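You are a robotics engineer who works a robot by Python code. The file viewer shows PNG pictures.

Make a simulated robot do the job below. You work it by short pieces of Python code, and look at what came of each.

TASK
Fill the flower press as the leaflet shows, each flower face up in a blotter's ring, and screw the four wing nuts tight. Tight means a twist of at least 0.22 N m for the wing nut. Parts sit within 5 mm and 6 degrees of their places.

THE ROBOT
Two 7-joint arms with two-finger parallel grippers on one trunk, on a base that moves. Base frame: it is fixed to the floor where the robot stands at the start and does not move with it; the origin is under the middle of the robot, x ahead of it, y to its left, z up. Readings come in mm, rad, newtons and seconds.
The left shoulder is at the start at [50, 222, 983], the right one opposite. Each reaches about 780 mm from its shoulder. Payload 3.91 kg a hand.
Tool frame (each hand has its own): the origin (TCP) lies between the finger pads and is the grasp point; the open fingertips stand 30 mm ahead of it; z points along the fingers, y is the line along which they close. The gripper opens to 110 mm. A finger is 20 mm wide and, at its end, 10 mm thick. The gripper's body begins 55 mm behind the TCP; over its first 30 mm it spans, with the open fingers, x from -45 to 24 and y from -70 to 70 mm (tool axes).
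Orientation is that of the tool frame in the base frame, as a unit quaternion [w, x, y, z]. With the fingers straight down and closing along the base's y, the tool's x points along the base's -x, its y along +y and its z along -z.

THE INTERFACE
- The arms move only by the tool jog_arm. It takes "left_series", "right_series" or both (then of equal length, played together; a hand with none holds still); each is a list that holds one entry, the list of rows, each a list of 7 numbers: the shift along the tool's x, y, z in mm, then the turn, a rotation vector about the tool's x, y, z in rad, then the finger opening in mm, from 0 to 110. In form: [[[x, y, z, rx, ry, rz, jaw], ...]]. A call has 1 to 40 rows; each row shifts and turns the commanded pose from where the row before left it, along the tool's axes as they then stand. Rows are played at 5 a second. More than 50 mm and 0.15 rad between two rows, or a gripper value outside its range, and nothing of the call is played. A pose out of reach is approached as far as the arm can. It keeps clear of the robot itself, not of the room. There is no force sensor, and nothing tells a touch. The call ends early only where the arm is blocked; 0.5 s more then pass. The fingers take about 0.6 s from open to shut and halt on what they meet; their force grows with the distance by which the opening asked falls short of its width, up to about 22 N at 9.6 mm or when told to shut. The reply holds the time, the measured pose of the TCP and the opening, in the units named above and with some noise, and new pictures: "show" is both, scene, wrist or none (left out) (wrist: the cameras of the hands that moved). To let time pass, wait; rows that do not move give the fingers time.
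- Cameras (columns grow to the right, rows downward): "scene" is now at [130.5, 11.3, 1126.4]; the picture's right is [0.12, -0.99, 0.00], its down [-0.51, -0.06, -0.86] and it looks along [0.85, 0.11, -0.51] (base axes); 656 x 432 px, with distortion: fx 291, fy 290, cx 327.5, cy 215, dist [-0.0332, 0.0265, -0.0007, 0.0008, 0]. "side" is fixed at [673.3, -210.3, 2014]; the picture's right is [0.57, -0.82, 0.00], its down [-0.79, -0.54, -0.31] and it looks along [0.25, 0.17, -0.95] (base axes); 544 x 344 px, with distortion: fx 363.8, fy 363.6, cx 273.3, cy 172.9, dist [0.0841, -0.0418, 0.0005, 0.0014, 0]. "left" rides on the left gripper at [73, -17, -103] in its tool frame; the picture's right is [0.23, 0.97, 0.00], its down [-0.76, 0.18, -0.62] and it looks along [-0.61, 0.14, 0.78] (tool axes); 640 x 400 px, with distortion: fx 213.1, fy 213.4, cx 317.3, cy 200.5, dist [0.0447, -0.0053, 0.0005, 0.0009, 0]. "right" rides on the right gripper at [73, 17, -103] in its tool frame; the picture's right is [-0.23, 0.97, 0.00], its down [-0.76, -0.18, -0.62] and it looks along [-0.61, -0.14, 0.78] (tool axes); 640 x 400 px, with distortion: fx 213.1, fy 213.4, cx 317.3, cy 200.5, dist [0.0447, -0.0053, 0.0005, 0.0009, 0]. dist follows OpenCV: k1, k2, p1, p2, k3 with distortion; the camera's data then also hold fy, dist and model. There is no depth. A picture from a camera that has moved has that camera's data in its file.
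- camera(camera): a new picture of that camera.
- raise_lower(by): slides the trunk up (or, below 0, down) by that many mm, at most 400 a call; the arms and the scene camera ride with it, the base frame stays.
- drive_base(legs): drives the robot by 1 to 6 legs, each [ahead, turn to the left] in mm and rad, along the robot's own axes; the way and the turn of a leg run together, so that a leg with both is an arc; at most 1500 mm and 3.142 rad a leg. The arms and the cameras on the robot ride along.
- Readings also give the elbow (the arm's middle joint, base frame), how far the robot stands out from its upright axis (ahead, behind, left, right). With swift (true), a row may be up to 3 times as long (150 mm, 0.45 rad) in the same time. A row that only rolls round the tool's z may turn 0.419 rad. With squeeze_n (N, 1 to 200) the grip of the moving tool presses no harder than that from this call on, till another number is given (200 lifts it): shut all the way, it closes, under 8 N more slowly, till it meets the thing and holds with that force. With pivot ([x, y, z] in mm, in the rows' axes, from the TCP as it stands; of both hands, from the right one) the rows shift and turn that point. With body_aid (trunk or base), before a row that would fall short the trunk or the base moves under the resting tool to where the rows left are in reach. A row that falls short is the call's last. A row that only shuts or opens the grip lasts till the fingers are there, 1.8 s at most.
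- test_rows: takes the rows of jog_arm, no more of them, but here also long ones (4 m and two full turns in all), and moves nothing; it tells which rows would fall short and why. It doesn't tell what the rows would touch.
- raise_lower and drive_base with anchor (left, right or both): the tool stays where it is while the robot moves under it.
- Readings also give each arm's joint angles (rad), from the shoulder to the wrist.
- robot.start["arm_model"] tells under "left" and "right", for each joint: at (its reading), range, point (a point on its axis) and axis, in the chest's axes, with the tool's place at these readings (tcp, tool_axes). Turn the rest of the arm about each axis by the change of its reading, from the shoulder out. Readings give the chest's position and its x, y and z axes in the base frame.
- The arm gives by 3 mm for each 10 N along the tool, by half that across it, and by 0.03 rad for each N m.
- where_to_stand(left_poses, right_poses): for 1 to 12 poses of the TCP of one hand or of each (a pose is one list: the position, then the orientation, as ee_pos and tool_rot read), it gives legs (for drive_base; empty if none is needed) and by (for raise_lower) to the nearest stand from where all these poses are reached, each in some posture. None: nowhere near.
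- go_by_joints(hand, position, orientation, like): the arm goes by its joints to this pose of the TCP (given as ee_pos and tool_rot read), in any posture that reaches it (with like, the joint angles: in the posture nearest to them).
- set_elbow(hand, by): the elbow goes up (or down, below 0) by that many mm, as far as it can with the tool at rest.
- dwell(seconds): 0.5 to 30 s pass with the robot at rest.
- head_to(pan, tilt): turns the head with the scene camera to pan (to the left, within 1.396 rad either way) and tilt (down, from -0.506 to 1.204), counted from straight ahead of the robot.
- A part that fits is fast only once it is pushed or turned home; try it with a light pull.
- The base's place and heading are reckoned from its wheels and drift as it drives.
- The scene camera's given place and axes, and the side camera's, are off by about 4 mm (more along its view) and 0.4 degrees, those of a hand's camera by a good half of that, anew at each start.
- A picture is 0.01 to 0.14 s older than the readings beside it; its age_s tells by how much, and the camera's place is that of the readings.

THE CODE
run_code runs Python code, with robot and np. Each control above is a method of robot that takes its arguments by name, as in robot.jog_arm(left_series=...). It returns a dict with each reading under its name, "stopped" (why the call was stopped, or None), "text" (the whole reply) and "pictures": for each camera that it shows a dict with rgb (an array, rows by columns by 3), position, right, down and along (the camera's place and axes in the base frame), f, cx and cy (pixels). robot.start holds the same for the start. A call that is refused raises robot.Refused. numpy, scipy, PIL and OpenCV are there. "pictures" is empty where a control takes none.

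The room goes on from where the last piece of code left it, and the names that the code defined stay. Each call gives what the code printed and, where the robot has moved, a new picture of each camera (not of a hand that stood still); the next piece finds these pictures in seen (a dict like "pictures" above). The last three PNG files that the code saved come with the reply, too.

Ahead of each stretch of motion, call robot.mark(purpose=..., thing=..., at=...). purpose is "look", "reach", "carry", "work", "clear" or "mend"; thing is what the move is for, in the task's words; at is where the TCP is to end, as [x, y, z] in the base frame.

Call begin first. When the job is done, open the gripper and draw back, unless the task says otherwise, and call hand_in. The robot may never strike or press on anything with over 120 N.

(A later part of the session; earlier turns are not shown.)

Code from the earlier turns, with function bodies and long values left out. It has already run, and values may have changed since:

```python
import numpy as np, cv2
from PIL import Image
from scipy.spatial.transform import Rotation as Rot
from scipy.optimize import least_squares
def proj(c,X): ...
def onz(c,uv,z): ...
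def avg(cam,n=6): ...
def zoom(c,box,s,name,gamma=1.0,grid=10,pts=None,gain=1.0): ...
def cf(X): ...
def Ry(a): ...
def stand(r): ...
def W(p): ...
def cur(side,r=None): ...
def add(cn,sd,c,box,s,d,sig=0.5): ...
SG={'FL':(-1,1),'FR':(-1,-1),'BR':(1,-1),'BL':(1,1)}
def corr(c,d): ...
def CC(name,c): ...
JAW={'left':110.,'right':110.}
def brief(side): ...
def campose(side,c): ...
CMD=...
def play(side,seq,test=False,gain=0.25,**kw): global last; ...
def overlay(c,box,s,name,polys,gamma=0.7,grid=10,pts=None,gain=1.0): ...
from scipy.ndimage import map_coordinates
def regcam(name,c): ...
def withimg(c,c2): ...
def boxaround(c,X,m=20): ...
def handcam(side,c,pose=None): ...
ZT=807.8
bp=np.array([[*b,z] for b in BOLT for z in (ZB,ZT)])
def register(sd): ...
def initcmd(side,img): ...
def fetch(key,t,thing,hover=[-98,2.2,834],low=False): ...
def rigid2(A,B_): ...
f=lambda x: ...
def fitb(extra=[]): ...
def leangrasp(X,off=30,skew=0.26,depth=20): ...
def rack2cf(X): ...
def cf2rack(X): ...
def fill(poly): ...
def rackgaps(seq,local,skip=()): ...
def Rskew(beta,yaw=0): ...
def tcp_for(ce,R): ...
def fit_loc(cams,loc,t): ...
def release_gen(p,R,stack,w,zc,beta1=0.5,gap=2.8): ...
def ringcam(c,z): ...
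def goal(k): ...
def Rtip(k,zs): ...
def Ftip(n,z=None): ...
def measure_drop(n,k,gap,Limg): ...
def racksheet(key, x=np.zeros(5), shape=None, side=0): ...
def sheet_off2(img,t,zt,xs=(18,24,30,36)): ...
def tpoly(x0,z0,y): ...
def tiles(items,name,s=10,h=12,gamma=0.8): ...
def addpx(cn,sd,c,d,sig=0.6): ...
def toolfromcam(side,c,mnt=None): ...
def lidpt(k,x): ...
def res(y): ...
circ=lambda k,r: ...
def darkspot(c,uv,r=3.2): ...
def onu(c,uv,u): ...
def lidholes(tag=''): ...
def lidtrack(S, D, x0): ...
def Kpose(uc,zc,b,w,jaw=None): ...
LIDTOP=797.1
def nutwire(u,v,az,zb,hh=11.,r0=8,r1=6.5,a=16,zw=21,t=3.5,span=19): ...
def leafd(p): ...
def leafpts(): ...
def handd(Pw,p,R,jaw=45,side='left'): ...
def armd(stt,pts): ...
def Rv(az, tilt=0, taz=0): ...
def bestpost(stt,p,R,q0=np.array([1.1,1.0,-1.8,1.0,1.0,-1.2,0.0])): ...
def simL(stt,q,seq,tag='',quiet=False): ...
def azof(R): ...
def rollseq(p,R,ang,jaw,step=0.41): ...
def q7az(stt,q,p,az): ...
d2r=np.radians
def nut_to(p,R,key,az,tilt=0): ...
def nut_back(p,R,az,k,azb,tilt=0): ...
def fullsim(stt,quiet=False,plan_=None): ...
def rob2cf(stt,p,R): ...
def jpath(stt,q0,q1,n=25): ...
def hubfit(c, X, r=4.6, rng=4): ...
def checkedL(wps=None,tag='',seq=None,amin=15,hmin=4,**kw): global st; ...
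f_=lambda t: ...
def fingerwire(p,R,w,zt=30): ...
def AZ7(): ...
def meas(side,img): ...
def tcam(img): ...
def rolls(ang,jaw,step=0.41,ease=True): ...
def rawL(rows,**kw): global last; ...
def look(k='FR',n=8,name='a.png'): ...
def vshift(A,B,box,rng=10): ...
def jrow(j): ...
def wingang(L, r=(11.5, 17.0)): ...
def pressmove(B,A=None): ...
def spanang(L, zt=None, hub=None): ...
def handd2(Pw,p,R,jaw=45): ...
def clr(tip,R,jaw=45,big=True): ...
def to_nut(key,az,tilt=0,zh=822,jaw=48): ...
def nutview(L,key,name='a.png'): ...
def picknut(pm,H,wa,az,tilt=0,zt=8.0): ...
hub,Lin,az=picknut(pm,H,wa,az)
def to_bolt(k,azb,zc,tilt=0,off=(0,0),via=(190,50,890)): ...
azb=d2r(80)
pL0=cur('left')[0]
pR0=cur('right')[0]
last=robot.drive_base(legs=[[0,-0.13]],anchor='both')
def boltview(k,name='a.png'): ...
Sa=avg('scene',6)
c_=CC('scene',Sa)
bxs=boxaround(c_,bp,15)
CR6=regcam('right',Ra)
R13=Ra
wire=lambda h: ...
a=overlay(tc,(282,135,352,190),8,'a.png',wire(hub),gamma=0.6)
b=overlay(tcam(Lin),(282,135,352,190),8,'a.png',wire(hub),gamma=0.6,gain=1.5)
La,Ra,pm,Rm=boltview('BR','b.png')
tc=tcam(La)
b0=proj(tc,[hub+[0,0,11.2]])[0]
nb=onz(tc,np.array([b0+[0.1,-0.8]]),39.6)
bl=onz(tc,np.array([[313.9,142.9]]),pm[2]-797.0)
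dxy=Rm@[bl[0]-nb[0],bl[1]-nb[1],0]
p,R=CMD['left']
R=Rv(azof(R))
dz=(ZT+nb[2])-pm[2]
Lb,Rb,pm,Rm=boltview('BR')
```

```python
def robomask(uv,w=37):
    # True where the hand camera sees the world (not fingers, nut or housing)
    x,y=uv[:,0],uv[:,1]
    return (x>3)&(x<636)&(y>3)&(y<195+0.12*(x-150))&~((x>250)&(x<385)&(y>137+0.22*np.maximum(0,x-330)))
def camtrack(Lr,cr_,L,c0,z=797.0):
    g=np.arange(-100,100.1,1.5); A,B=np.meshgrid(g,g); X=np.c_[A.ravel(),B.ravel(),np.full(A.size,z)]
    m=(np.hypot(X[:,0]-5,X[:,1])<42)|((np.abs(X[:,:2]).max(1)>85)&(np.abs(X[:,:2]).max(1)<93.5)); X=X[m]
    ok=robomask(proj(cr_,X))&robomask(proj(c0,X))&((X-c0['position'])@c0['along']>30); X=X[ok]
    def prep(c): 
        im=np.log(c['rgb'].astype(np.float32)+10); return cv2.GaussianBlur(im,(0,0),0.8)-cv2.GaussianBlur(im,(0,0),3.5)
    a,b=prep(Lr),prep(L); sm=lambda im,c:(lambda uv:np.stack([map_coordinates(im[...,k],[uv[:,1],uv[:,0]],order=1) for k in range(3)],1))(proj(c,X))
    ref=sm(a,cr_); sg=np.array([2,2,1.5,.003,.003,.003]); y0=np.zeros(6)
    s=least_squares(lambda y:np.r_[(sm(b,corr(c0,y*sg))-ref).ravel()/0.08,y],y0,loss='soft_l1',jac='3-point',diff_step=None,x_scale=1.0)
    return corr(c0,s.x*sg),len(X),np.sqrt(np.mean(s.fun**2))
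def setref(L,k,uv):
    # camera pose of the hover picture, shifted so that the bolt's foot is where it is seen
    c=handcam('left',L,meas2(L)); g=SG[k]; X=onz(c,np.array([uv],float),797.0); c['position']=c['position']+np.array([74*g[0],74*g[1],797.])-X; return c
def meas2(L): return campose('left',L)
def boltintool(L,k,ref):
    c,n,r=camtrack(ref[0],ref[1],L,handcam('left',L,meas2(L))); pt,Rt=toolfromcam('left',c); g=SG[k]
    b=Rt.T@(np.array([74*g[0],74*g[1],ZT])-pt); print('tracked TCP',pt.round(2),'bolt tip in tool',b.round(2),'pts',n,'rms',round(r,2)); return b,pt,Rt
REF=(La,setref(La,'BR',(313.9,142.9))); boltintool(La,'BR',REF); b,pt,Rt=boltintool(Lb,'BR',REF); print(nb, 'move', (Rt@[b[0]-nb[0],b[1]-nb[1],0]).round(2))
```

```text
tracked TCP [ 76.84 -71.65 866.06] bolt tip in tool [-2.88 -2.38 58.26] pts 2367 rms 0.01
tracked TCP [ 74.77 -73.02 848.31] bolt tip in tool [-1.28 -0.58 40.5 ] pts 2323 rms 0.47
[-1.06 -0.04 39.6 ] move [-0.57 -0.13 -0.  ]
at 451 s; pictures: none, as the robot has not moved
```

```python
import inspect
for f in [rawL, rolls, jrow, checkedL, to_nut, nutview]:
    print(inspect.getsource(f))
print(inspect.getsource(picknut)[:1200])
print(last['text'])
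Lx,Rx=look('BR')
```

```text
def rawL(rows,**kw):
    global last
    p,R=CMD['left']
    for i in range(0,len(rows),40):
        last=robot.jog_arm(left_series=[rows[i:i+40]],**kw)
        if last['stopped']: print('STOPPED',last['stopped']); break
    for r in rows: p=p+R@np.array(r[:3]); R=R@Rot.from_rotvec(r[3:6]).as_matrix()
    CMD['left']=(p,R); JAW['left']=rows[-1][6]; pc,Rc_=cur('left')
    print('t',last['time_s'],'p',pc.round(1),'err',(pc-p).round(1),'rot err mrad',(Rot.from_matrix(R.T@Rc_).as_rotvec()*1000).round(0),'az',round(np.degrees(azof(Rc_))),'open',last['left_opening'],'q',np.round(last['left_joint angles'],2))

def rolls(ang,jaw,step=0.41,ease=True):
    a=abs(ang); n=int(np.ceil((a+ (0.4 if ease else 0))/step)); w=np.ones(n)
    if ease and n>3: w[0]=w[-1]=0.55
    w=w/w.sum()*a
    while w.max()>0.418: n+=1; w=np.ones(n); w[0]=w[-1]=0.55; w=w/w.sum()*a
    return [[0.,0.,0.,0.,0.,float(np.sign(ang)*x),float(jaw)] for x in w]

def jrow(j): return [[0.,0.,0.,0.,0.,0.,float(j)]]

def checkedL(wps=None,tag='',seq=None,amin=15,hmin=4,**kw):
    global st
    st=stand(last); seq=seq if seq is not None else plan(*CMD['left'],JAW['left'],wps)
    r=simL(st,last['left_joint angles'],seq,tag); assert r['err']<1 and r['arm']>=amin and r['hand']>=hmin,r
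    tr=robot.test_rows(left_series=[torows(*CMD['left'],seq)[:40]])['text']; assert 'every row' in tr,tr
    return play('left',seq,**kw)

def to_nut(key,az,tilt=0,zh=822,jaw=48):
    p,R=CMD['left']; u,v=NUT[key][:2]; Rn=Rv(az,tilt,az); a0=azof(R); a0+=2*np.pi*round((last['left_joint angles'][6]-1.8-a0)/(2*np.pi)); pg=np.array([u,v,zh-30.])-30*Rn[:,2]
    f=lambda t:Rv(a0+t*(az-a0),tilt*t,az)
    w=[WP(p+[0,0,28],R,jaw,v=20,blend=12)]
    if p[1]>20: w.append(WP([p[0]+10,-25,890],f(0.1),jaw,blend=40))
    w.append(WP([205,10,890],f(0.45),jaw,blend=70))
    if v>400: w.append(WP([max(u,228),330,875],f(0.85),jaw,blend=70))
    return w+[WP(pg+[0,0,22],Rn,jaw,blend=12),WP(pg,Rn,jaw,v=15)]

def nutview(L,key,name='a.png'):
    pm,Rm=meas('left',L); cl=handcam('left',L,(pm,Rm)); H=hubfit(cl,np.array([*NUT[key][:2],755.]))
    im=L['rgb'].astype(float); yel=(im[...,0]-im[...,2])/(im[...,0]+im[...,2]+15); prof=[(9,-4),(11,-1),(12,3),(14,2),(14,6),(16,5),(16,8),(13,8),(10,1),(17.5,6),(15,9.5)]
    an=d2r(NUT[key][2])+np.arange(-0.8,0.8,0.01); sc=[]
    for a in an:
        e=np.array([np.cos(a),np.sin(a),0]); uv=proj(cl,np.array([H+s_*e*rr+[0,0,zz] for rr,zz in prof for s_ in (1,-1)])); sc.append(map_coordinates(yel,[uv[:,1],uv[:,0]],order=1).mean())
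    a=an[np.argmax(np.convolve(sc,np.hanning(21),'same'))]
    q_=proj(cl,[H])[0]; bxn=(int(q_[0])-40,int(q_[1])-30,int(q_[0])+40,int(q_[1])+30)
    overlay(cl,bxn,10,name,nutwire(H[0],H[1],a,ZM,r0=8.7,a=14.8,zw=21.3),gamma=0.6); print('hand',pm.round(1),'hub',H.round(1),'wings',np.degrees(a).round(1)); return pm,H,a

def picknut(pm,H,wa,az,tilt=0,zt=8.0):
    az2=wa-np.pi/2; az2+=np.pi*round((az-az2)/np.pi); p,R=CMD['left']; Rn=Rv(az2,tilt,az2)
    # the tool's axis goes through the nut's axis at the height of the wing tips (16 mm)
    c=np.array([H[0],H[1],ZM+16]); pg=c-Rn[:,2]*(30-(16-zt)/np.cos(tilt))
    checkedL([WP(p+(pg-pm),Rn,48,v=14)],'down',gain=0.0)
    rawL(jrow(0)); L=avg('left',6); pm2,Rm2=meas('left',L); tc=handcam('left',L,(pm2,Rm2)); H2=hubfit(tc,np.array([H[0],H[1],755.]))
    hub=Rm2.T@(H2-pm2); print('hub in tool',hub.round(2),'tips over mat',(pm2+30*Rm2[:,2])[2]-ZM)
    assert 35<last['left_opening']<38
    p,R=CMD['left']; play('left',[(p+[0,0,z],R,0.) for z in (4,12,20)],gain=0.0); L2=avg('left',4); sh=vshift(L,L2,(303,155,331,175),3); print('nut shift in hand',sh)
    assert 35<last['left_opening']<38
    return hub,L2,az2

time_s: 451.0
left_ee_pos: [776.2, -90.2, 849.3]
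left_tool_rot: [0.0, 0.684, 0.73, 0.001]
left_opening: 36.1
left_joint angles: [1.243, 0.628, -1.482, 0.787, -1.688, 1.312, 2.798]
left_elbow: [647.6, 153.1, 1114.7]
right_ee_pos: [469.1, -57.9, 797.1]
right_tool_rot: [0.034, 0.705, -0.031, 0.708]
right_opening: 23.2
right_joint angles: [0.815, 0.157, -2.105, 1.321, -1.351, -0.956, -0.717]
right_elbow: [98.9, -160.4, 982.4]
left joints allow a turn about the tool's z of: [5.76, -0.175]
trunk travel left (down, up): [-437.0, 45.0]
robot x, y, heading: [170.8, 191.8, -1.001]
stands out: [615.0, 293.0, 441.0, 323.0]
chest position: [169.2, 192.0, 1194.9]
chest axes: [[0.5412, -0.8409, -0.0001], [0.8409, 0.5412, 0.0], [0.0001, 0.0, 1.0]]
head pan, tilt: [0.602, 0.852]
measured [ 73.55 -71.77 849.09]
at 451 s; pictures: a.png
```

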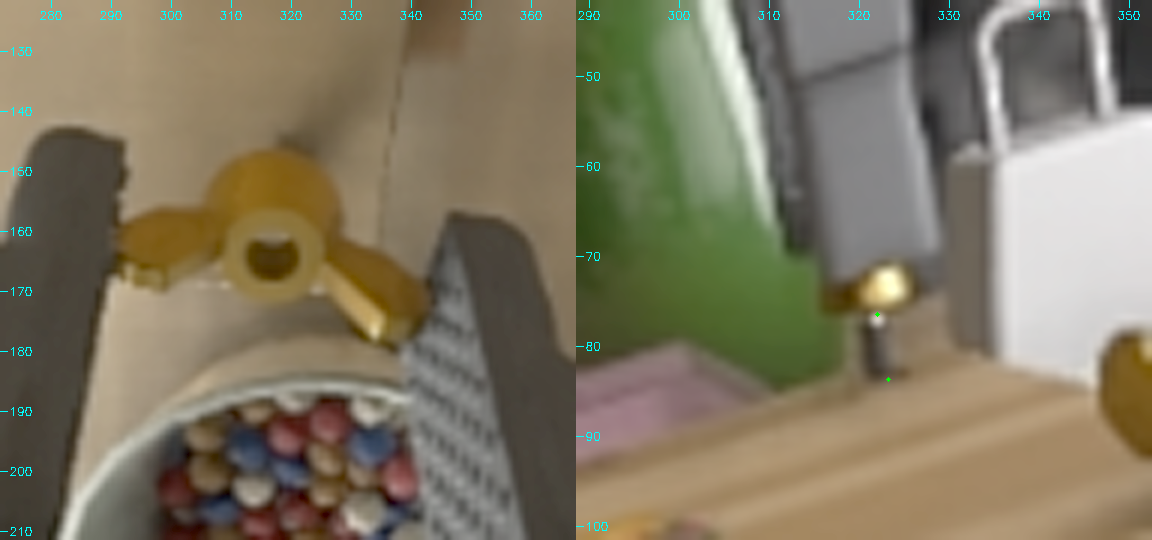

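```python
robot.mark(purpose='carry',thing='wing nut',at=W(np.array([74,-74,841.])).tolist())
p,R=CMD['left']
play('left',[(p+[-0.57,-0.13,-0.3],R,0.),(p+[-0.57,-0.13,-2.3],R,0.),(p+[-0.57,-0.13,-4.5],R,0.)],gain=0.0)
Ly,Ry=look('BR'); print('nut shift',vshift(Lx,Ly,(303,155,331,175),3)); pressmove(Ry,R13)
```

```text
Traceback (most recent call last):
  File "code187", line 1, in <module>
    robot.mark(purpose='carry',thing='wing nut',at=W(np.array([74,-74,841.])).tolist())
                                                   ^^^^^^^^^^^^^^^^^^^^^^^^^^^^^^^^^
AttributeError: 'list' object has no attribute 'tolist'
at 451 s; pictures: none, as the robot has not moved
```

```python
robot.mark(purpose='carry',thing='wing nut',at=W(np.array([74,-74,841.])))
p,R=CMD['left']
play('left',[(p+[-0.57,-0.13,-0.3],R,0.),(p+[-0.57,-0.13,-2.3],R,0.),(p+[-0.57,-0.13,-4.5],R,0.)],gain=0.0)
Ly,Ry=look('BR'); print('nut shift',vshift(Lx,Ly,(303,155,331,175),3)); pressmove(Ry,R13)
```

```text
left t 451.9 stop None p [ 72.8 -73.2 847.6] z [ 0. -0. -1.] y [ 0.99 -0.16  0.  ] open 36.1 q [ 1.24  0.63 -1.48  0.78 -1.69  1.31  2.8 ] elb [   0.  196. 1116.]
   rows 3 err [ 1. -0.  3.] [-0.6 -2.8  1.2] mrad chest z 1195.0
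measured [ 71.77 -73.14 846.98]
nut shift [0.05 0.08]
{'lidFL': [-0.04, 0.06], 'motif': [0.04, 0.09], 'baseFL': [0.03, -0.06], 'baseFR': [-0.18, 0.06], 'BRbolt': [0.17, 0.19], 'leaflet': [0.05, 0.07]}
at 452 s; pictures: scene, side, a.png
```

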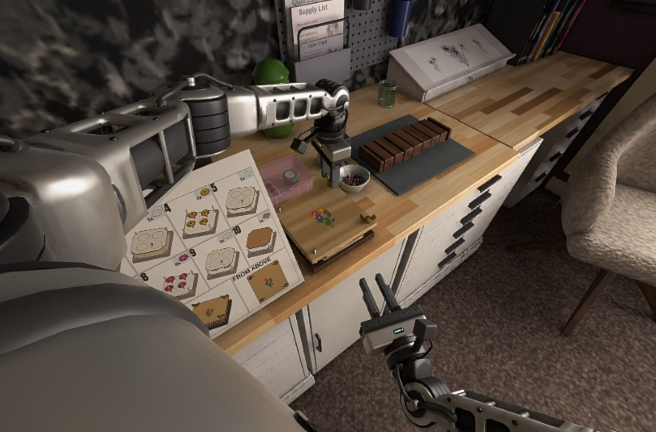

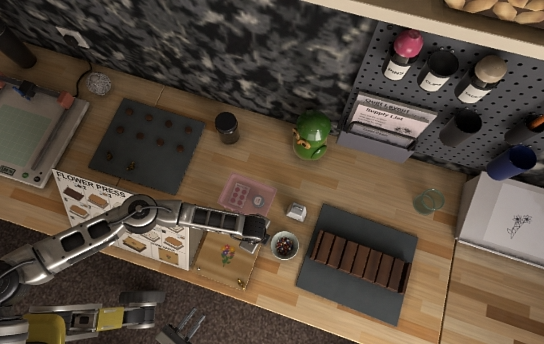

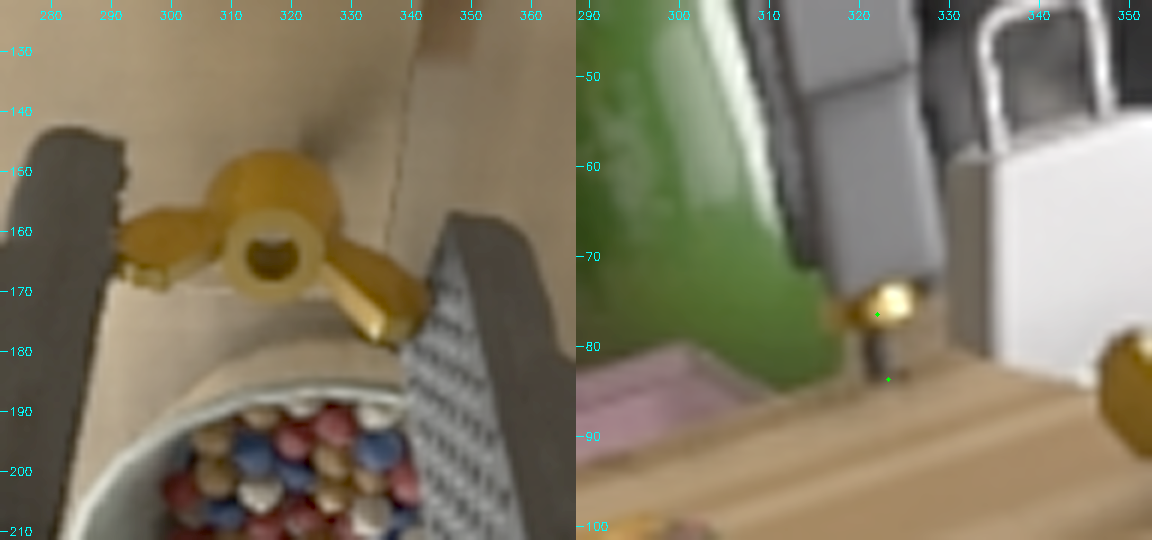

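```python
Ly=avg('left',14)
b,pt,Rt=boltintool(Ly,'BR',REF); b0,pt0,Rt0=boltintool(Lx,'BR',REF)
print('hub',hub,'nb',nb)
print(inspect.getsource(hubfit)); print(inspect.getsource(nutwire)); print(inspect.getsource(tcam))
for i in range(4):
    r=robot.camera(camera='left'); print(r['left_ee_pos'],cf(np.array(r['left_ee_pos'])) if False else '')
zoom(Ly,(286,135,350,190),16,'a.png',0.6)
```

```text
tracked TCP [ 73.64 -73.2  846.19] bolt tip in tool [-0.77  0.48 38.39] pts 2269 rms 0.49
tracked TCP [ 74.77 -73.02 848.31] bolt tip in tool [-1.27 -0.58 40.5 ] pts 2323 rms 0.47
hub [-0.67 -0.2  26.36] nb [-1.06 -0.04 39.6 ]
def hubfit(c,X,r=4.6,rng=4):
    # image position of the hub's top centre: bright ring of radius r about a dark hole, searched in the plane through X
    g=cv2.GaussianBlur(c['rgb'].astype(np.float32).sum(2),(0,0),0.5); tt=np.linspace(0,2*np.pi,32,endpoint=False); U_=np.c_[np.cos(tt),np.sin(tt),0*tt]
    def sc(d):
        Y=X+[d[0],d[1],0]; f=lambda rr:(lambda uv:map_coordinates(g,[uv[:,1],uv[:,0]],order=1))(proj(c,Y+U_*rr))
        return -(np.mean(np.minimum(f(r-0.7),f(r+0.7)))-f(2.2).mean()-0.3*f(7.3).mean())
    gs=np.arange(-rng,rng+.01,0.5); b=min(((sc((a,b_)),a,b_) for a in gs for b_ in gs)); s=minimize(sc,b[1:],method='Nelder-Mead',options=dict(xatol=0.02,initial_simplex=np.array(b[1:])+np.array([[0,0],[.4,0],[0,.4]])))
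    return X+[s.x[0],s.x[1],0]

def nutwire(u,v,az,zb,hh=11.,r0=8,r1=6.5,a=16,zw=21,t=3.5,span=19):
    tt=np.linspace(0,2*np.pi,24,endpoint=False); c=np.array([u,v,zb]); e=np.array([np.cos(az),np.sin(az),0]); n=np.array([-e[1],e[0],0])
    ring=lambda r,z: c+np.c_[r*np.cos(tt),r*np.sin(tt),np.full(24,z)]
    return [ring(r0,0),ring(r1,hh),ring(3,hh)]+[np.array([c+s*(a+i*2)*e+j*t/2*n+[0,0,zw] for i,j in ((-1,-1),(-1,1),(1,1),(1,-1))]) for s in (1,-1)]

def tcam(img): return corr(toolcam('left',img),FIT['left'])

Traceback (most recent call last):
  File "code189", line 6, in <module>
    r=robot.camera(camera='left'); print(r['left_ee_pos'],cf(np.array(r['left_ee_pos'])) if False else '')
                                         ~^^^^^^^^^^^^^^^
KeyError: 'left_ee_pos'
at 452 s; pictures: none, as the robot has not moved
```

```python
tc=tcam(Ly); tt=np.linspace(0,2*np.pi,48,endpoint=False); U_=np.c_[np.cos(tt),np.sin(tt),0*tt]
Ht=hubfit(tc,np.array([-0.7,-0.2,28.4])); print('hub top in tool (z 28.4 assumed)',Ht.round(2))
a=overlay(tc,(288,135,348,185),18,'a.png',[Ht+U_*5.9,Ht+U_*3.2,nb+U_*8.5,b+U_*3],pts=np.array([b,b+[0,0,10.7],nb]),gamma=0.55)
z=zoom(Ly,(288,135,348,185),18,'b.png',0.55)
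```

```text
hub top in tool (z 28.4 assumed) [-0.65 -0.2  28.4 ]
at 452 s; pictures: a.png, b.png
```

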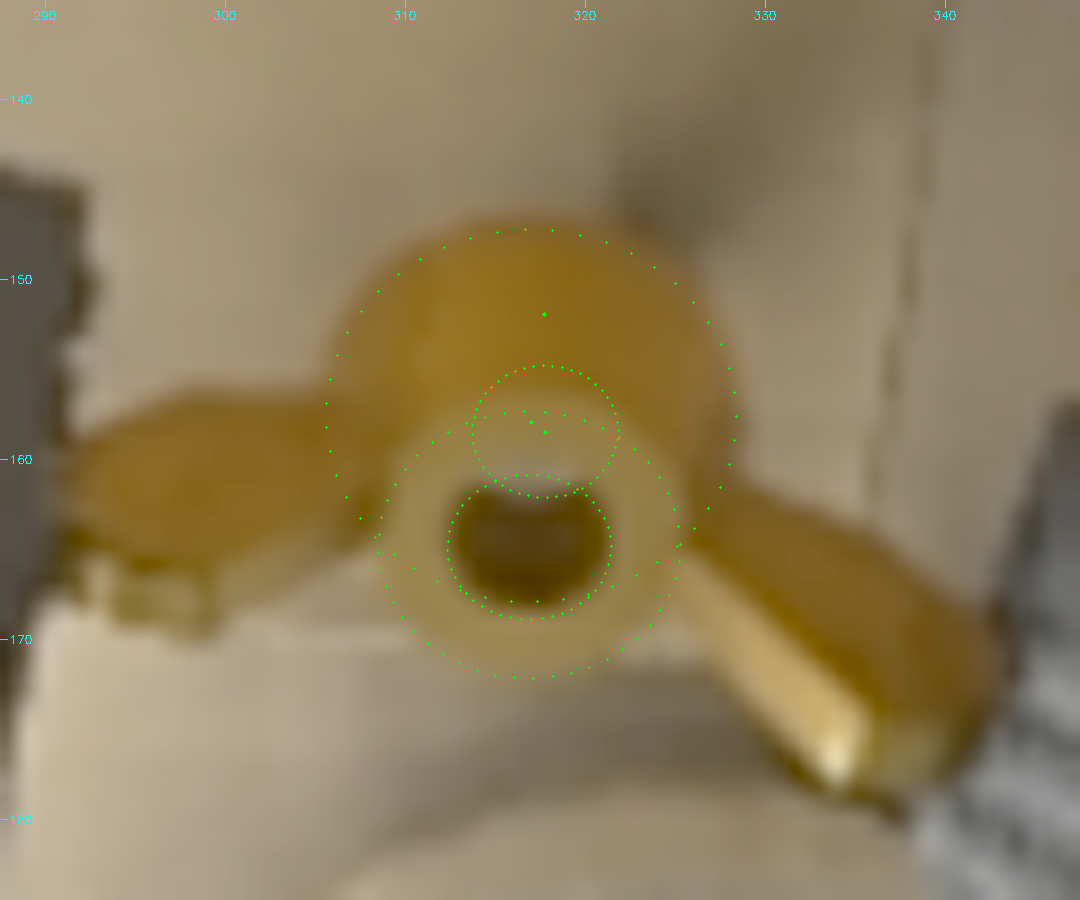

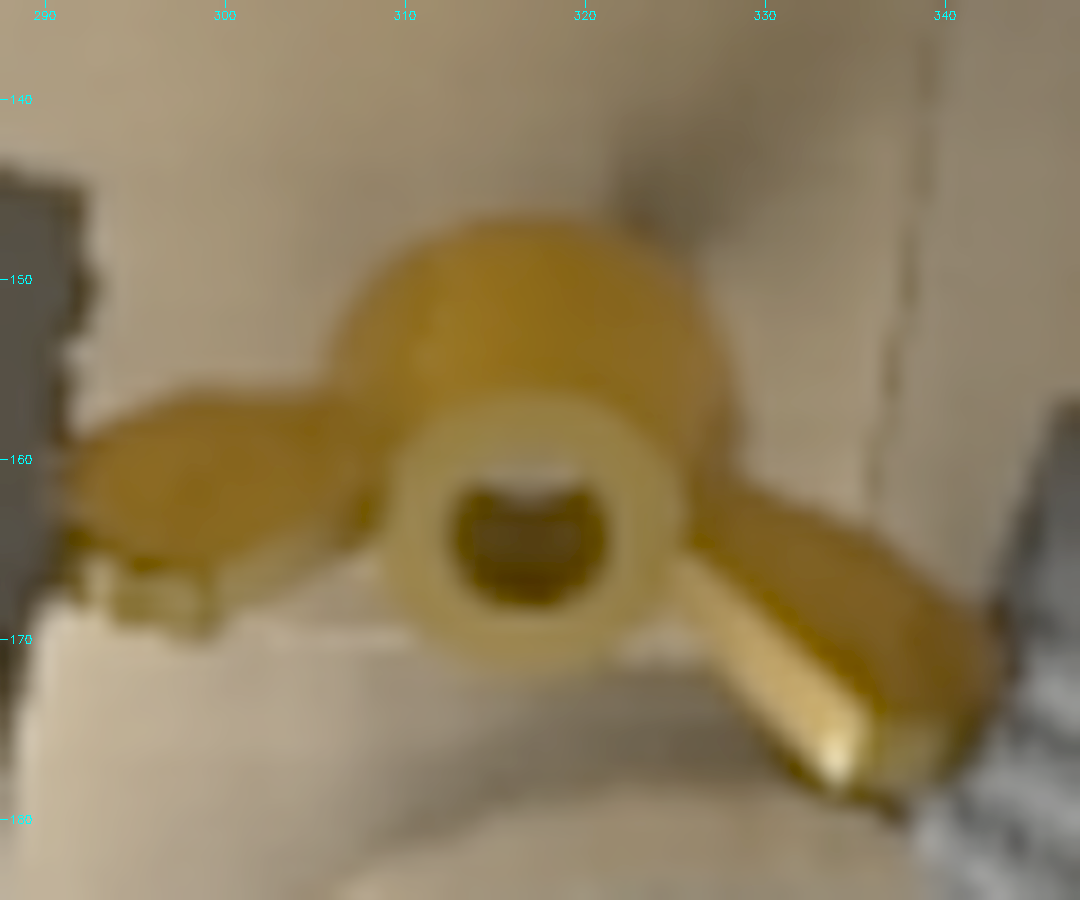

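```python
Ry=avg('right',30)
bx=(310,64,334,90); ims=[]
for im,z in ((R13,None),(Rx,848.31),(Ry,846.19)):
    cr=withimg(CR6,im); pol=[]
    if z: 
        c0=(pt0+Rt0@nb) if z>848 else (pt+Rt@nb); pol=[c0+U_[::2]*8.5]; print(c0.round(2))
    ims.append(overlay(cr,bx,20,'a.png',pol,pts=np.array([[74,-74,ZT],[74,-74,LIDTOP]]),gamma=0.6,grid=5))
Image.fromarray(np.concatenate(ims,1)).save('a.png')
for im in (Rx,Ry):
    a=im['rgb'].astype(float)
    for c in (318,319,320,324,325,326): print(c,[int(a[r,c,2]) for r in range(73,82)],[int(a[r,c,0]) for r in range(73,82)])
    print()
print(vshift(Lin,Ly,(308,156,326,173),3),vshift(Lin,Ly,(305,143,329,156),3),vshift(Lin,Ly,(326,163,341,180),3),vshift(Lin,Ly,(293,154,308,171),3))
```

```text
[ 74.57 -73.88 808.7 ]
[ 73.44 -74.2  806.59]
318 [32, 6, 4, 6, 30, 32, 34, 33, 32] [58, 45, 48, 47, 66, 64, 64, 64, 63]
319 [22, 0, 0, 14, 49, 49, 54, 55, 51] [56, 48, 47, 56, 83, 80, 86, 87, 84]
320 [22, 24, 16, 23, 45, 31, 40, 44, 44] [77, 93, 79, 68, 76, 57, 66, 71, 72]
324 [175, 183, 79, 41, 68, 66, 66, 71, 74] [254, 255, 148, 89, 104, 98, 98, 102, 104]
325 [83, 96, 49, 51, 66, 63, 61, 64, 67] [149, 161, 103, 93, 104, 100, 100, 103, 107]
326 [29, 26, 36, 63, 68, 61, 62, 62, 65] [67, 67, 76, 102, 106, 102, 104, 106, 110]

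318 [65, 50, 34, 24, 21, 24, 29, 32, 32] [75, 72, 75, 79, 80, 76, 71, 66, 64]
319 [86, 66, 31, 9, 7, 27, 52, 55, 54] [94, 88, 72, 65, 65, 78, 93, 91, 88]
320 [86, 56, 22, 8, 5, 18, 39, 44, 46] [97, 84, 72, 71, 65, 66, 75, 74, 76]
324 [91, 206, 187, 188, 85, 54, 61, 72, 70] [136, 255, 255, 255, 161, 107, 100, 105, 101]
325 [75, 135, 166, 176, 61, 54, 61, 65, 66] [117, 203, 247, 251, 126, 103, 103, 106, 106]
326 [35, 48, 64, 76, 57, 61, 64, 64, 65] [67, 101, 128, 140, 112, 107, 108, 108, 110]

[ 0.37 -2.55] [1.75 1.09] [ 1.91 -0.17] [ 2.82 -1.57]
at 452 s; pictures: a.png
```

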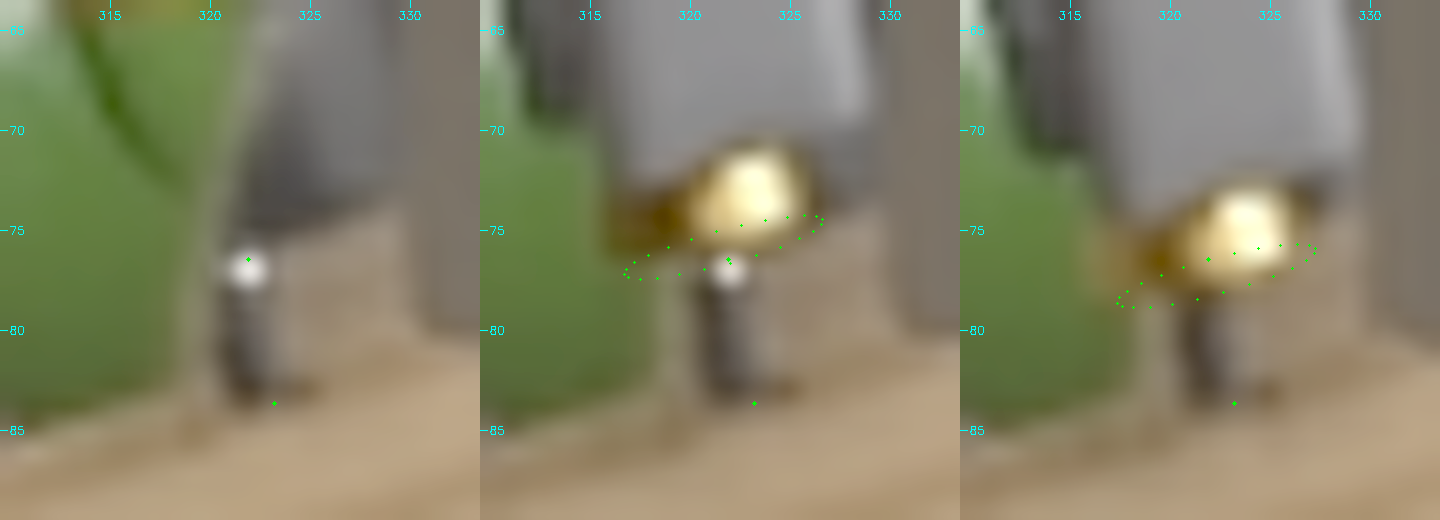

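```python
Ly=avg('left',30)
ims=[]
for im in (La,Lx,Ly):
    a=im['rgb'].astype(np.float32)[152:175,305:329]; a=cv2.resize(a,None,fx=20,fy=20,interpolation=cv2.INTER_CUBIC); 
    ims.append(np.clip((a/160)**0.7*255,0,255).astype(np.uint8))
ims2=[]
for im in (La,Lx,Ly):
    a=im['rgb'].astype(np.float32)[152:175,305:329]; r=a[...,2]/(a[...,0]+10); r=cv2.resize(r,None,fx=20,fy=20,interpolation=cv2.INTER_CUBIC)
    ims2.append(np.repeat(np.clip(r*300,0,255).astype(np.uint8)[...,None],3,2))
Image.fromarray(np.concatenate([np.concatenate(ims,1),np.concatenate(ims2,1)],0)).save('a.png')
np.set_printoptions(linewidth=200)
for im in (Lx,Ly): print(im['rgb'][158:166,312:323,2].round().astype(int)); print()
print(cf(np.array([776.2,-90.2,849.3])), cur('left')[0])
cl=REF[1]; overlay(cl,(295,128,345,175),20,'b.png',[np.array([74,-74,797.1])+U_*3,np.array([74,-74,797.1])+U_*4,np.array([74,-74,807.8])+U_*3],gamma=0.6)
```

```text
code192:5: RuntimeWarning: invalid value encountered in power
  ims.append(np.clip((a/160)**0.7*255,0,255).astype(np.uint8))
code192:5: RuntimeWarning: invalid value encountered in cast
  ims.append(np.clip((a/160)**0.7*255,0,255).astype(np.uint8))
[[17 21 22 22 24 24 24 22 22 21 16]
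 [21 23 25 27 28 28 26 24 22 22 22]
 [22 26 30 35 38 38 38 33 27 24 23]
 [27 29 33 44 47 48 49 49 27 26 24]
 [28 14  3  8 20 26 23 10  1 17 26]
 [24  3  0  0  2  4  2  0  0  6 27]
 [21  1  0  2  2  1  2  2  0  0 26]
 [24  1  0  2  2  2  2  2  0  0 27]]

[[17 20 22 23 23 23 23 23 23 22 16]
 [22 23 25 28 27 28 27 26 24 24 22]
 [24 27 30 34 36 36 35 35 28 25 24]
 [28 30 30 41 43 44 45 42 26 27 26]
 [29 15  3  9 20 24 18  8  2 19 27]
 [26  4  0  1  3  3  2  0  0  7 28]
 [23  1  2  3  3  2  2  3  0  2 28]
 [25  2  1  3  2  2  2  2  0  2 28]]

[ 74.3  -71.54 849.3 ] [ 72.78 -73.23 847.6 ]
at 452 s; pictures: a.png, b.png
```

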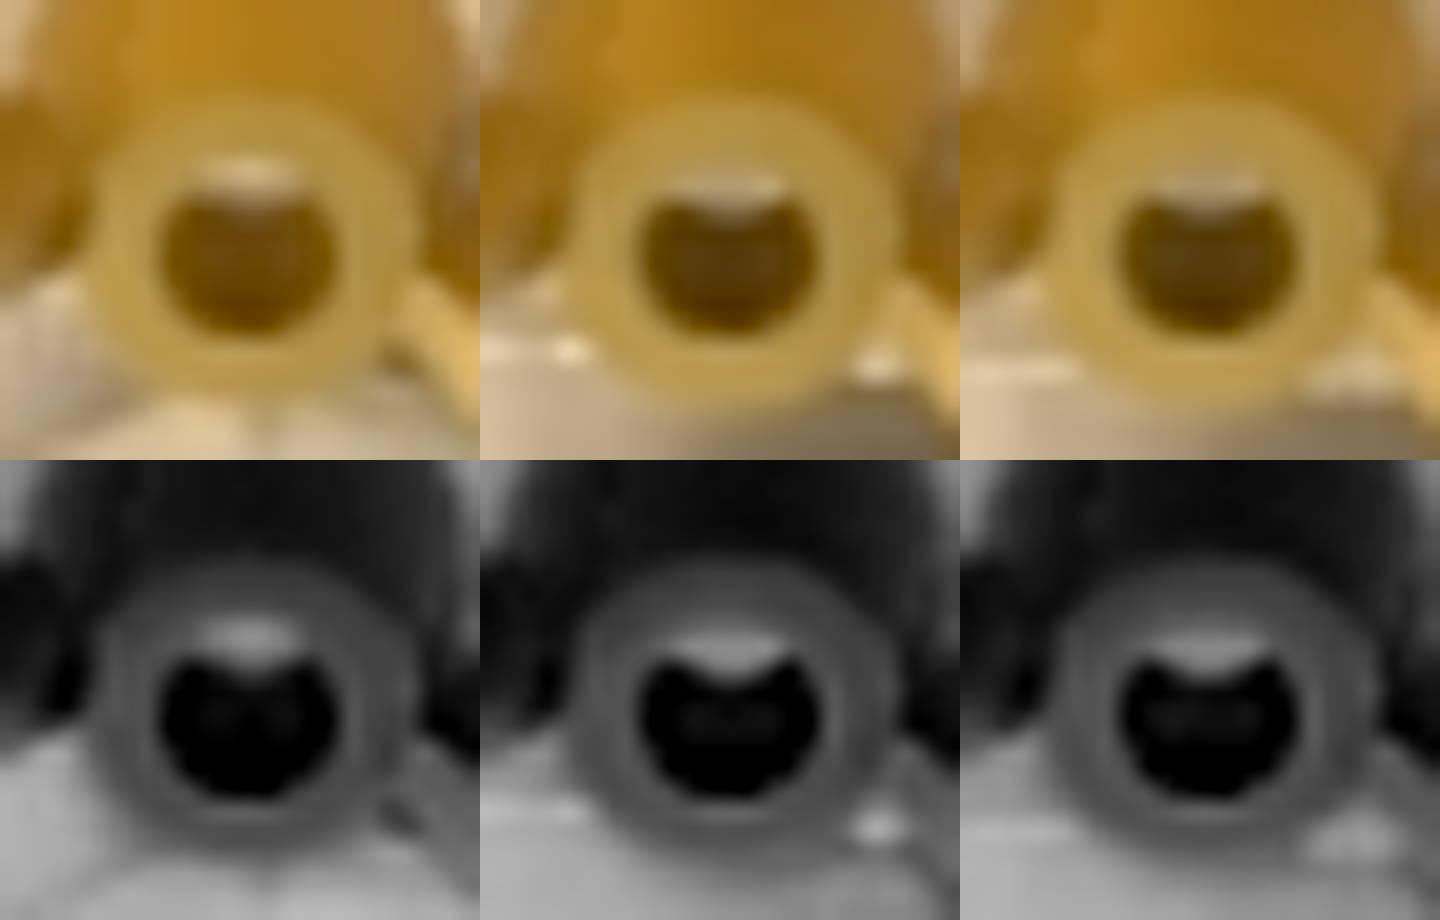

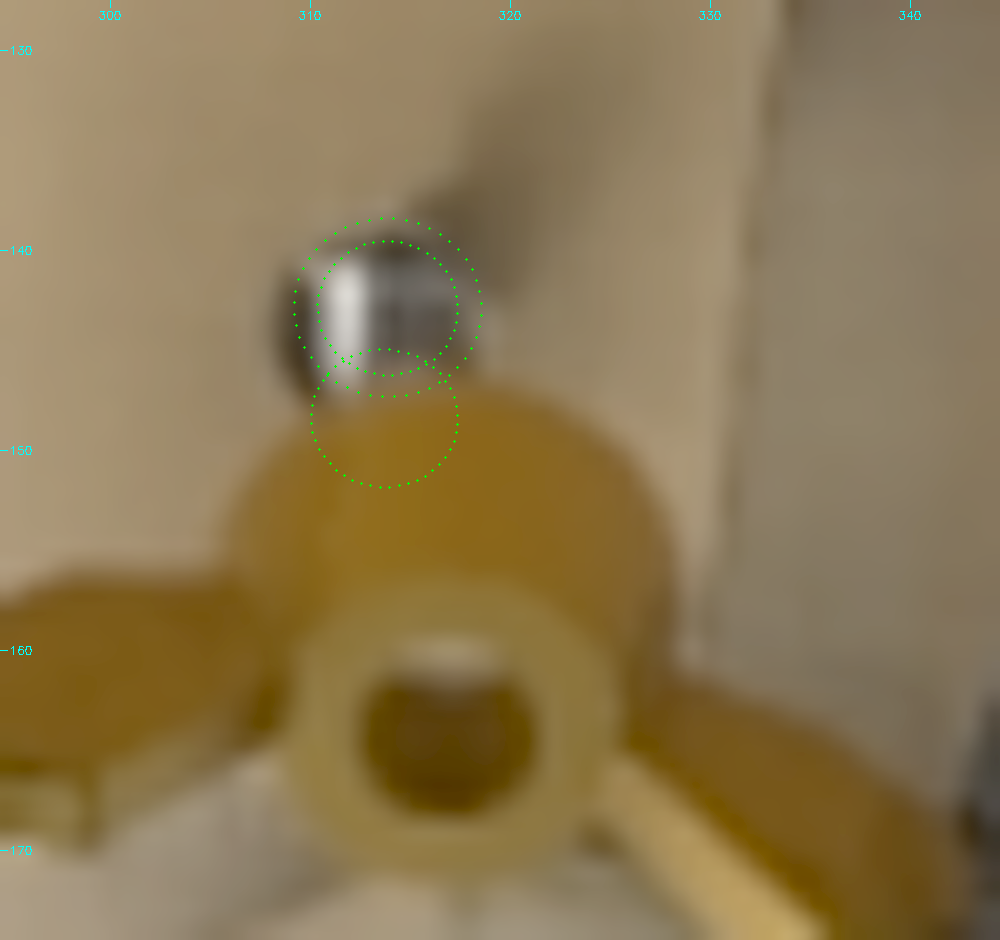

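```python
p,R=CMD['left']
play('left',[(p+[0.3,0.2,1.6],R,0.),(p+[0.7,0.5,1.6],R,0.),(p+[0.7,0.5,0.6],R,0.)],gain=0.0)
Lz,Rz=look('BR'); print('nut shift',vshift(Ly,Lz,(303,155,331,175),3)); b,pt,Rt=boltintool(Lz,'BR',REF); print(CMD['left'][0])
```

```text
left t 452.9 stop None p [ 74.5 -73.2 845.7] z [ 0.  0. -1.] y [ 0.99 -0.16  0.  ] open 36.1 q [ 1.24  0.62 -1.48  0.78 -1.69  1.31  2.8 ] elb [   4.  197. 1112.]
   rows 3 err [ 2.  -0.5  0.5] [ 1.1 -1.7 -0.1] mrad chest z 1194.9
measured [ 73.82 -72.65 845.17]
nut shift [0.05 0.14]
tracked TCP [ 74.89 -72.6  844.56] bolt tip in tool [-1.61 -0.66 36.75] pts 2278 rms 0.54
[ 72.49 -72.73 845.24]
at 453 s; pictures: scene, side, a.png
```

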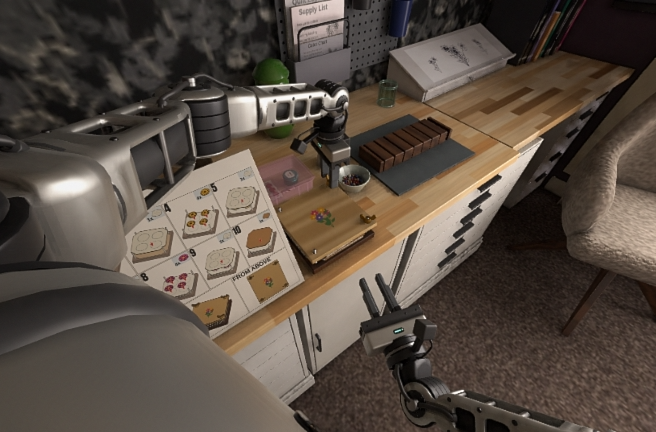

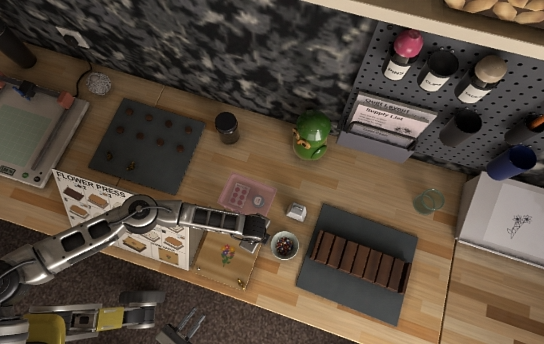

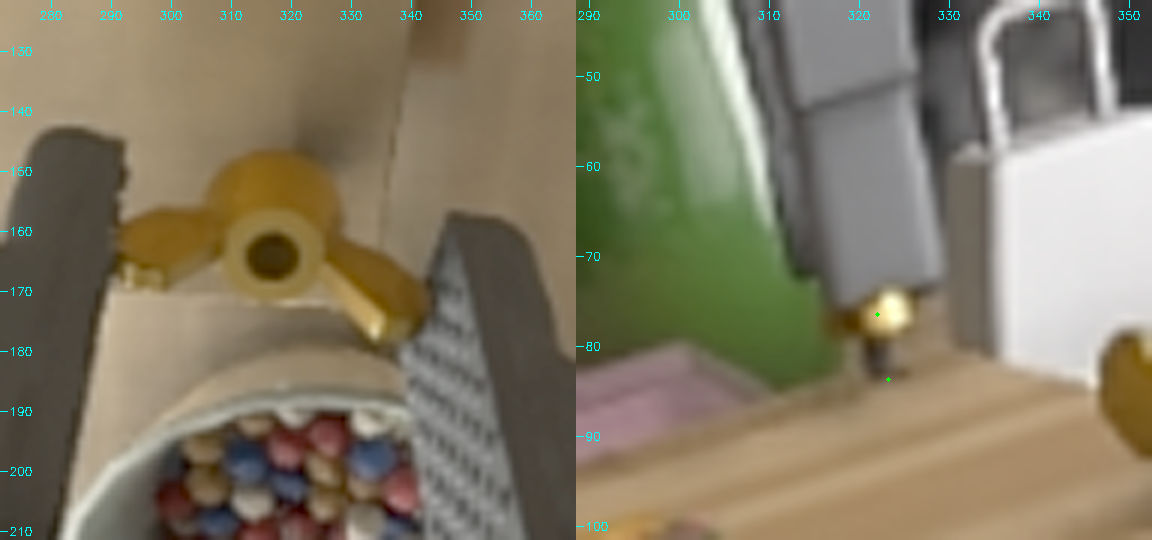

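```python
def pivL(rows,piv,**kw):
    global last
    p,R=CMD['left']; piv=np.array(piv,float); c=p+R@piv
    last=robot.jog_arm(left_series=[rows],pivot=piv.tolist(),**kw)
    if last['stopped']: print('STOPPED',last['stopped'])
    for r in rows: c=c+R@np.array(r[:3]); R=R@Rot.from_rotvec(r[3:6]).as_matrix()
    p=c-R@piv; CMD['left']=(p,R); JAW['left']=rows[-1][6]; pc,Rc_=cur('left')
    print('t',last['time_s'],'p',pc.round(1),'err',(pc-p).round(1),'rot err mrad',(Rot.from_matrix(R.T@Rc_).as_rotvec()*1000).round(0),'az',round(np.degrees(azof(Rc_))),'open',last['left_opening'],'q',np.round(last['left_joint angles'],2))
p,R=CMD['left']
play('left',[(p+[-0.1,0,-2.5],R,0.),(p+[-0.2,-0.1,-5.5],R,0.),(p+[-0.2,-0.1,-7.9],R,0.)],gain=0.0)
Lz2=avg('left',8); print('nut shift',vshift(Lz,Lz2,(303,155,331,175),3)); b,pt,Rt=boltintool(Lz2,'BR',REF); print(CMD['left'][0])
assert pt[2]<841.0
robot.mark(purpose='work',thing='wing nut',at=W(np.array([74,-74,838.])))
try:
    pivL(rolls(5.6,0),(-0.9,-0.1,0))
except robot.Refused as e:
    print('refused',e); rawL(rolls(5.6,0))
Lw,Rw=look('BR'); pressmove(Rw,R13)
```

```text
left t 453.7 stop None p [ 73.7 -71.6 839.9] z [ 0.  0. -1.] y [ 0.99 -0.16  0.  ] open 36.1 q [ 1.23  0.61 -1.48  0.76 -1.69  1.29  2.78] elb [   3.  196. 1111.]
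   rows 3 err [1.4 1.2 2.6] [ 0.   0.  -0.1] mrad chest z 1195.0
nut shift [0.03 0.21]
tracked TCP [ 75.25 -73.32 838.63] bolt tip in tool [-1.01 -1.07 30.82] pts 2232 rms 0.55
[ 72.29 -72.83 837.34]
t 457.1 p [ 73.1 -72.3 839.5] err [1.4 0.6 2.2] rot err mrad [-3. -1. -5.] az 120 open 36.1 q [ 1.25  0.62 -1.54  0.76 -1.64  1.27 -2.81]
measured [ 73.83 -71.93 839.69]
{'lidFL': [-0.13, 0.02], 'motif': [-0.19, -0.03], 'baseFL': [-0.07, -0.07], 'baseFR': [-0.22, -0.04], 'BRbolt': [0.42, 0.54], 'leaflet': [-0.09, 0.05]}
at 457 s; pictures: scene, left, side, a.png
```

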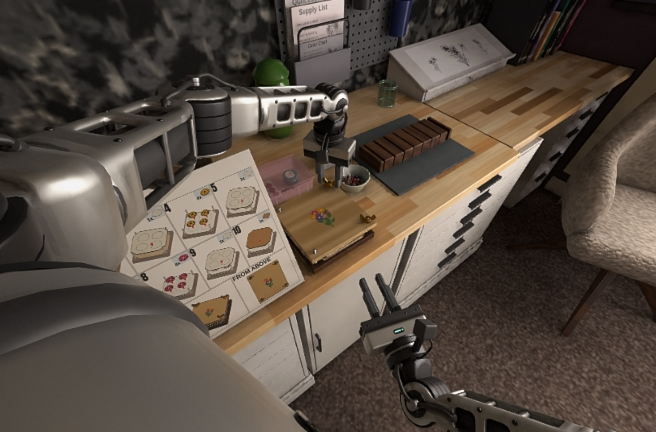

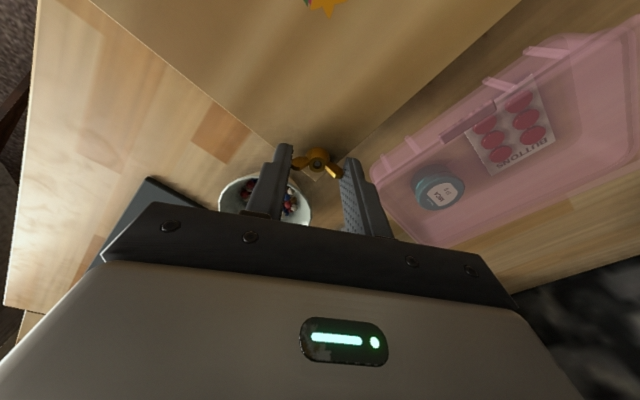

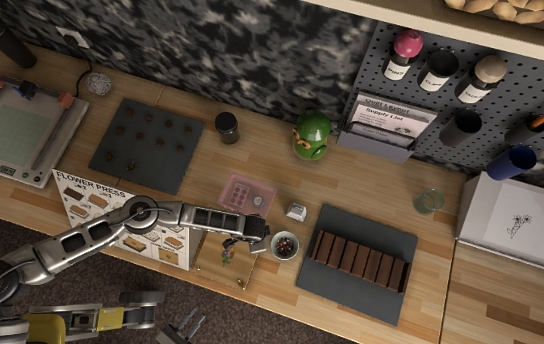

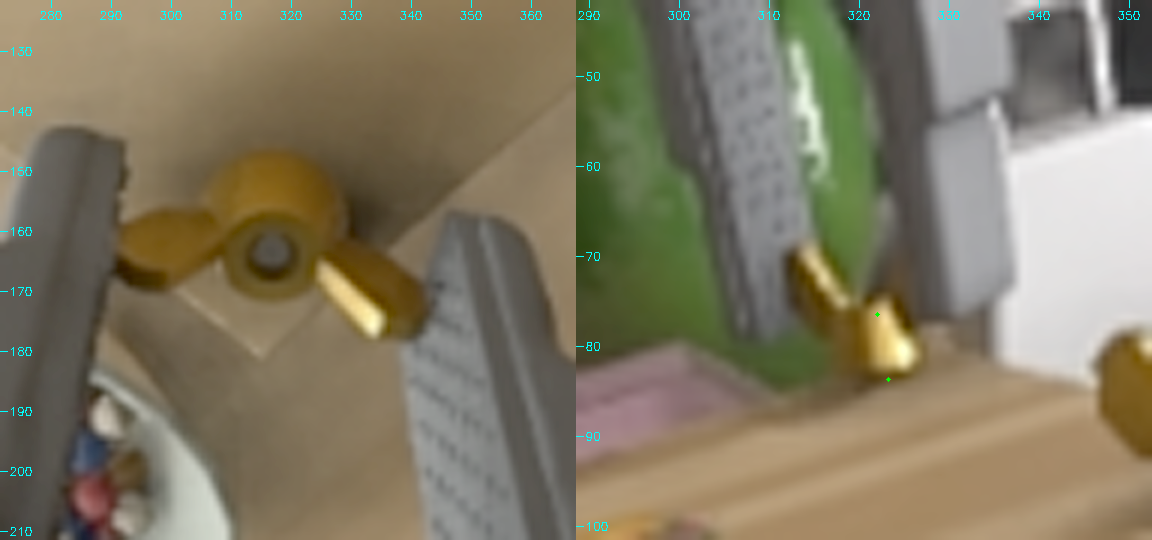

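```python
p,R=CMD['left']
play('left',[(p+[0,0,2.2],R,0.),(p+[0,0,4.2],R,0.)],gain=0.0)
Lp,Rp=look('BR'); print('nut shift',vshift(Lw,Lp,(303,155,331,175),3),'background',vshift(Lw,Lp,(380,120,520,220),4),'nut in right cam',vshift(Rw,Rp,(314,70,328,85),3)); print(CMD['left'][0]); pressmove(Rp,R13)
```

```text
left t 458.0 stop None p [ 72.  -72.3 840.3] z [ 0. -0. -1.] y [0.87 0.5  0.  ] open 36.1 q [ 1.25  0.62 -1.54  0.77 -1.64  1.27 -2.8 ] elb [   2.  195. 1115.]
   rows 2 err [ 0.3  0.5 -1.2] [-1.2 -1.6  4.6] mrad chest z 1194.8
measured [ 72.03 -72.52 840.14]
nut shift [0.   0.07] background [ 0.64 -0.27] nut in right cam [ 0.24 -0.83]
[ 71.68 -72.87 841.54]
{'lidFL': [-0.96, 0.58], 'motif': [-0.52, -0.23], 'baseFL': [-0.58, 0.34], 'baseFR': [0.03, 0.06], 'BRbolt': [0.29, 0.44], 'leaflet': [-0.29, 0.18]}
at 458 s; pictures: scene, side, a.png
```

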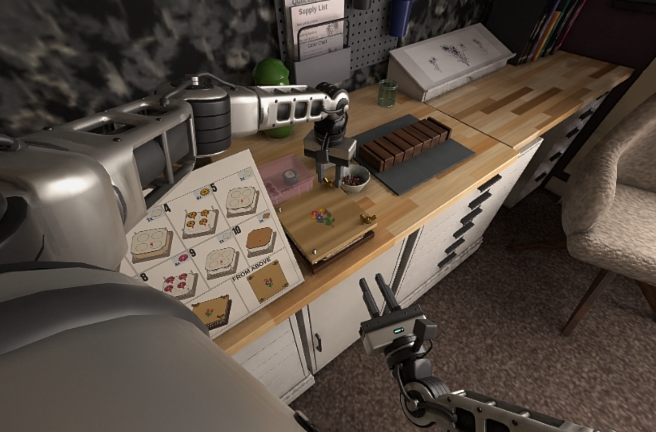

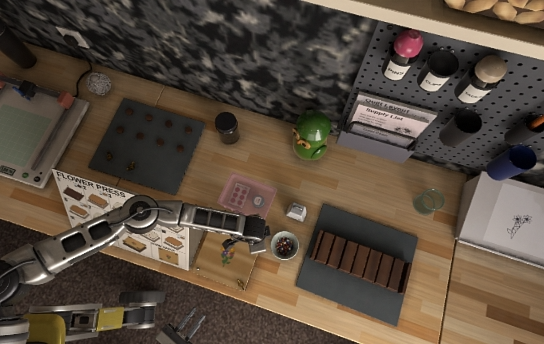

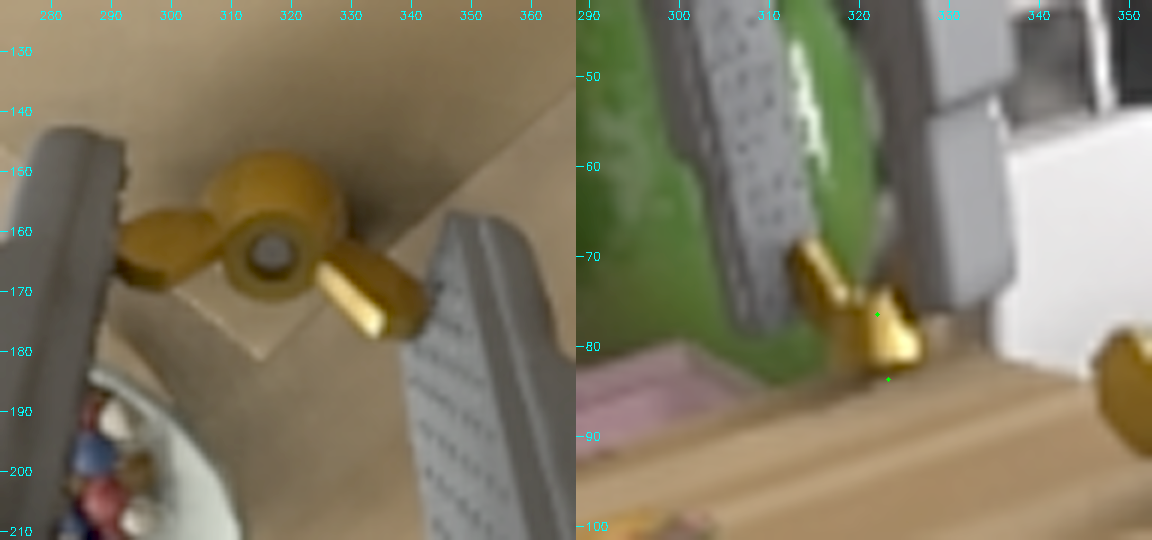

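```python
def hubxy(L,z=27.2):
    return hubfit(tcam(L),np.array([-0.5,-0.2,z]))
rawL([[0,0,2.0,0,0,0,0.],[0,0,0.6,0,0,0,45.]]); A1=avg('left',6); R1=CMD['left'][1]
rawL(rolls(-np.pi,45)); A2=avg('left',6); h1,h2=hubxy(A1),hubxy(A2); print(h1.round(2),h2.round(2),'bolt off axis (tool now)',((h2-h1)/2).round(2),'mean',((h1+h2)/2).round(2),spanang(A2))
Rq=avg('right',6); pressmove(Rq,R13)
Image.fromarray(np.concatenate([zoom(A1,(272,122,368,212),6,'a.png',0.6),zoom(A2,(272,122,368,212),6,'a.png',0.6)],1)).save('a.png')
```

```text
t 459.0 p [ 72.  -72.  839.9] err [0.3 0.8 1. ] rot err mrad [-1. -2. -5.] az 120 open 45.0 q [ 1.25  0.62 -1.54  0.76 -1.64  1.27 -2.8 ]
t 461.2 p [ 72.6 -72.2 838.7] err [ 0.9  0.7 -0.2] rot err mrad [ 2. -5. -5.] az -60 open 45.0 q [ 1.23  0.61 -1.48  0.75 -1.69  1.3   0.33]
[-2.17  2.23 27.2 ] [ 0.55 -0.1  27.2 ] bolt off axis (tool now) [ 1.36 -1.16  0.  ] mean [-0.81  1.07 27.2 ] -0.08
{'lidFL': [-0.54, 0.26], 'motif': [-0.08, 0.09], 'baseFL': [-0.44, 0.13], 'baseFR': [-0.14, 0.28], 'BRbolt': [0.21, 1.46], 'leaflet': [-0.1, 0.05]}
at 461 s; pictures: scene, left, side, a.png
```

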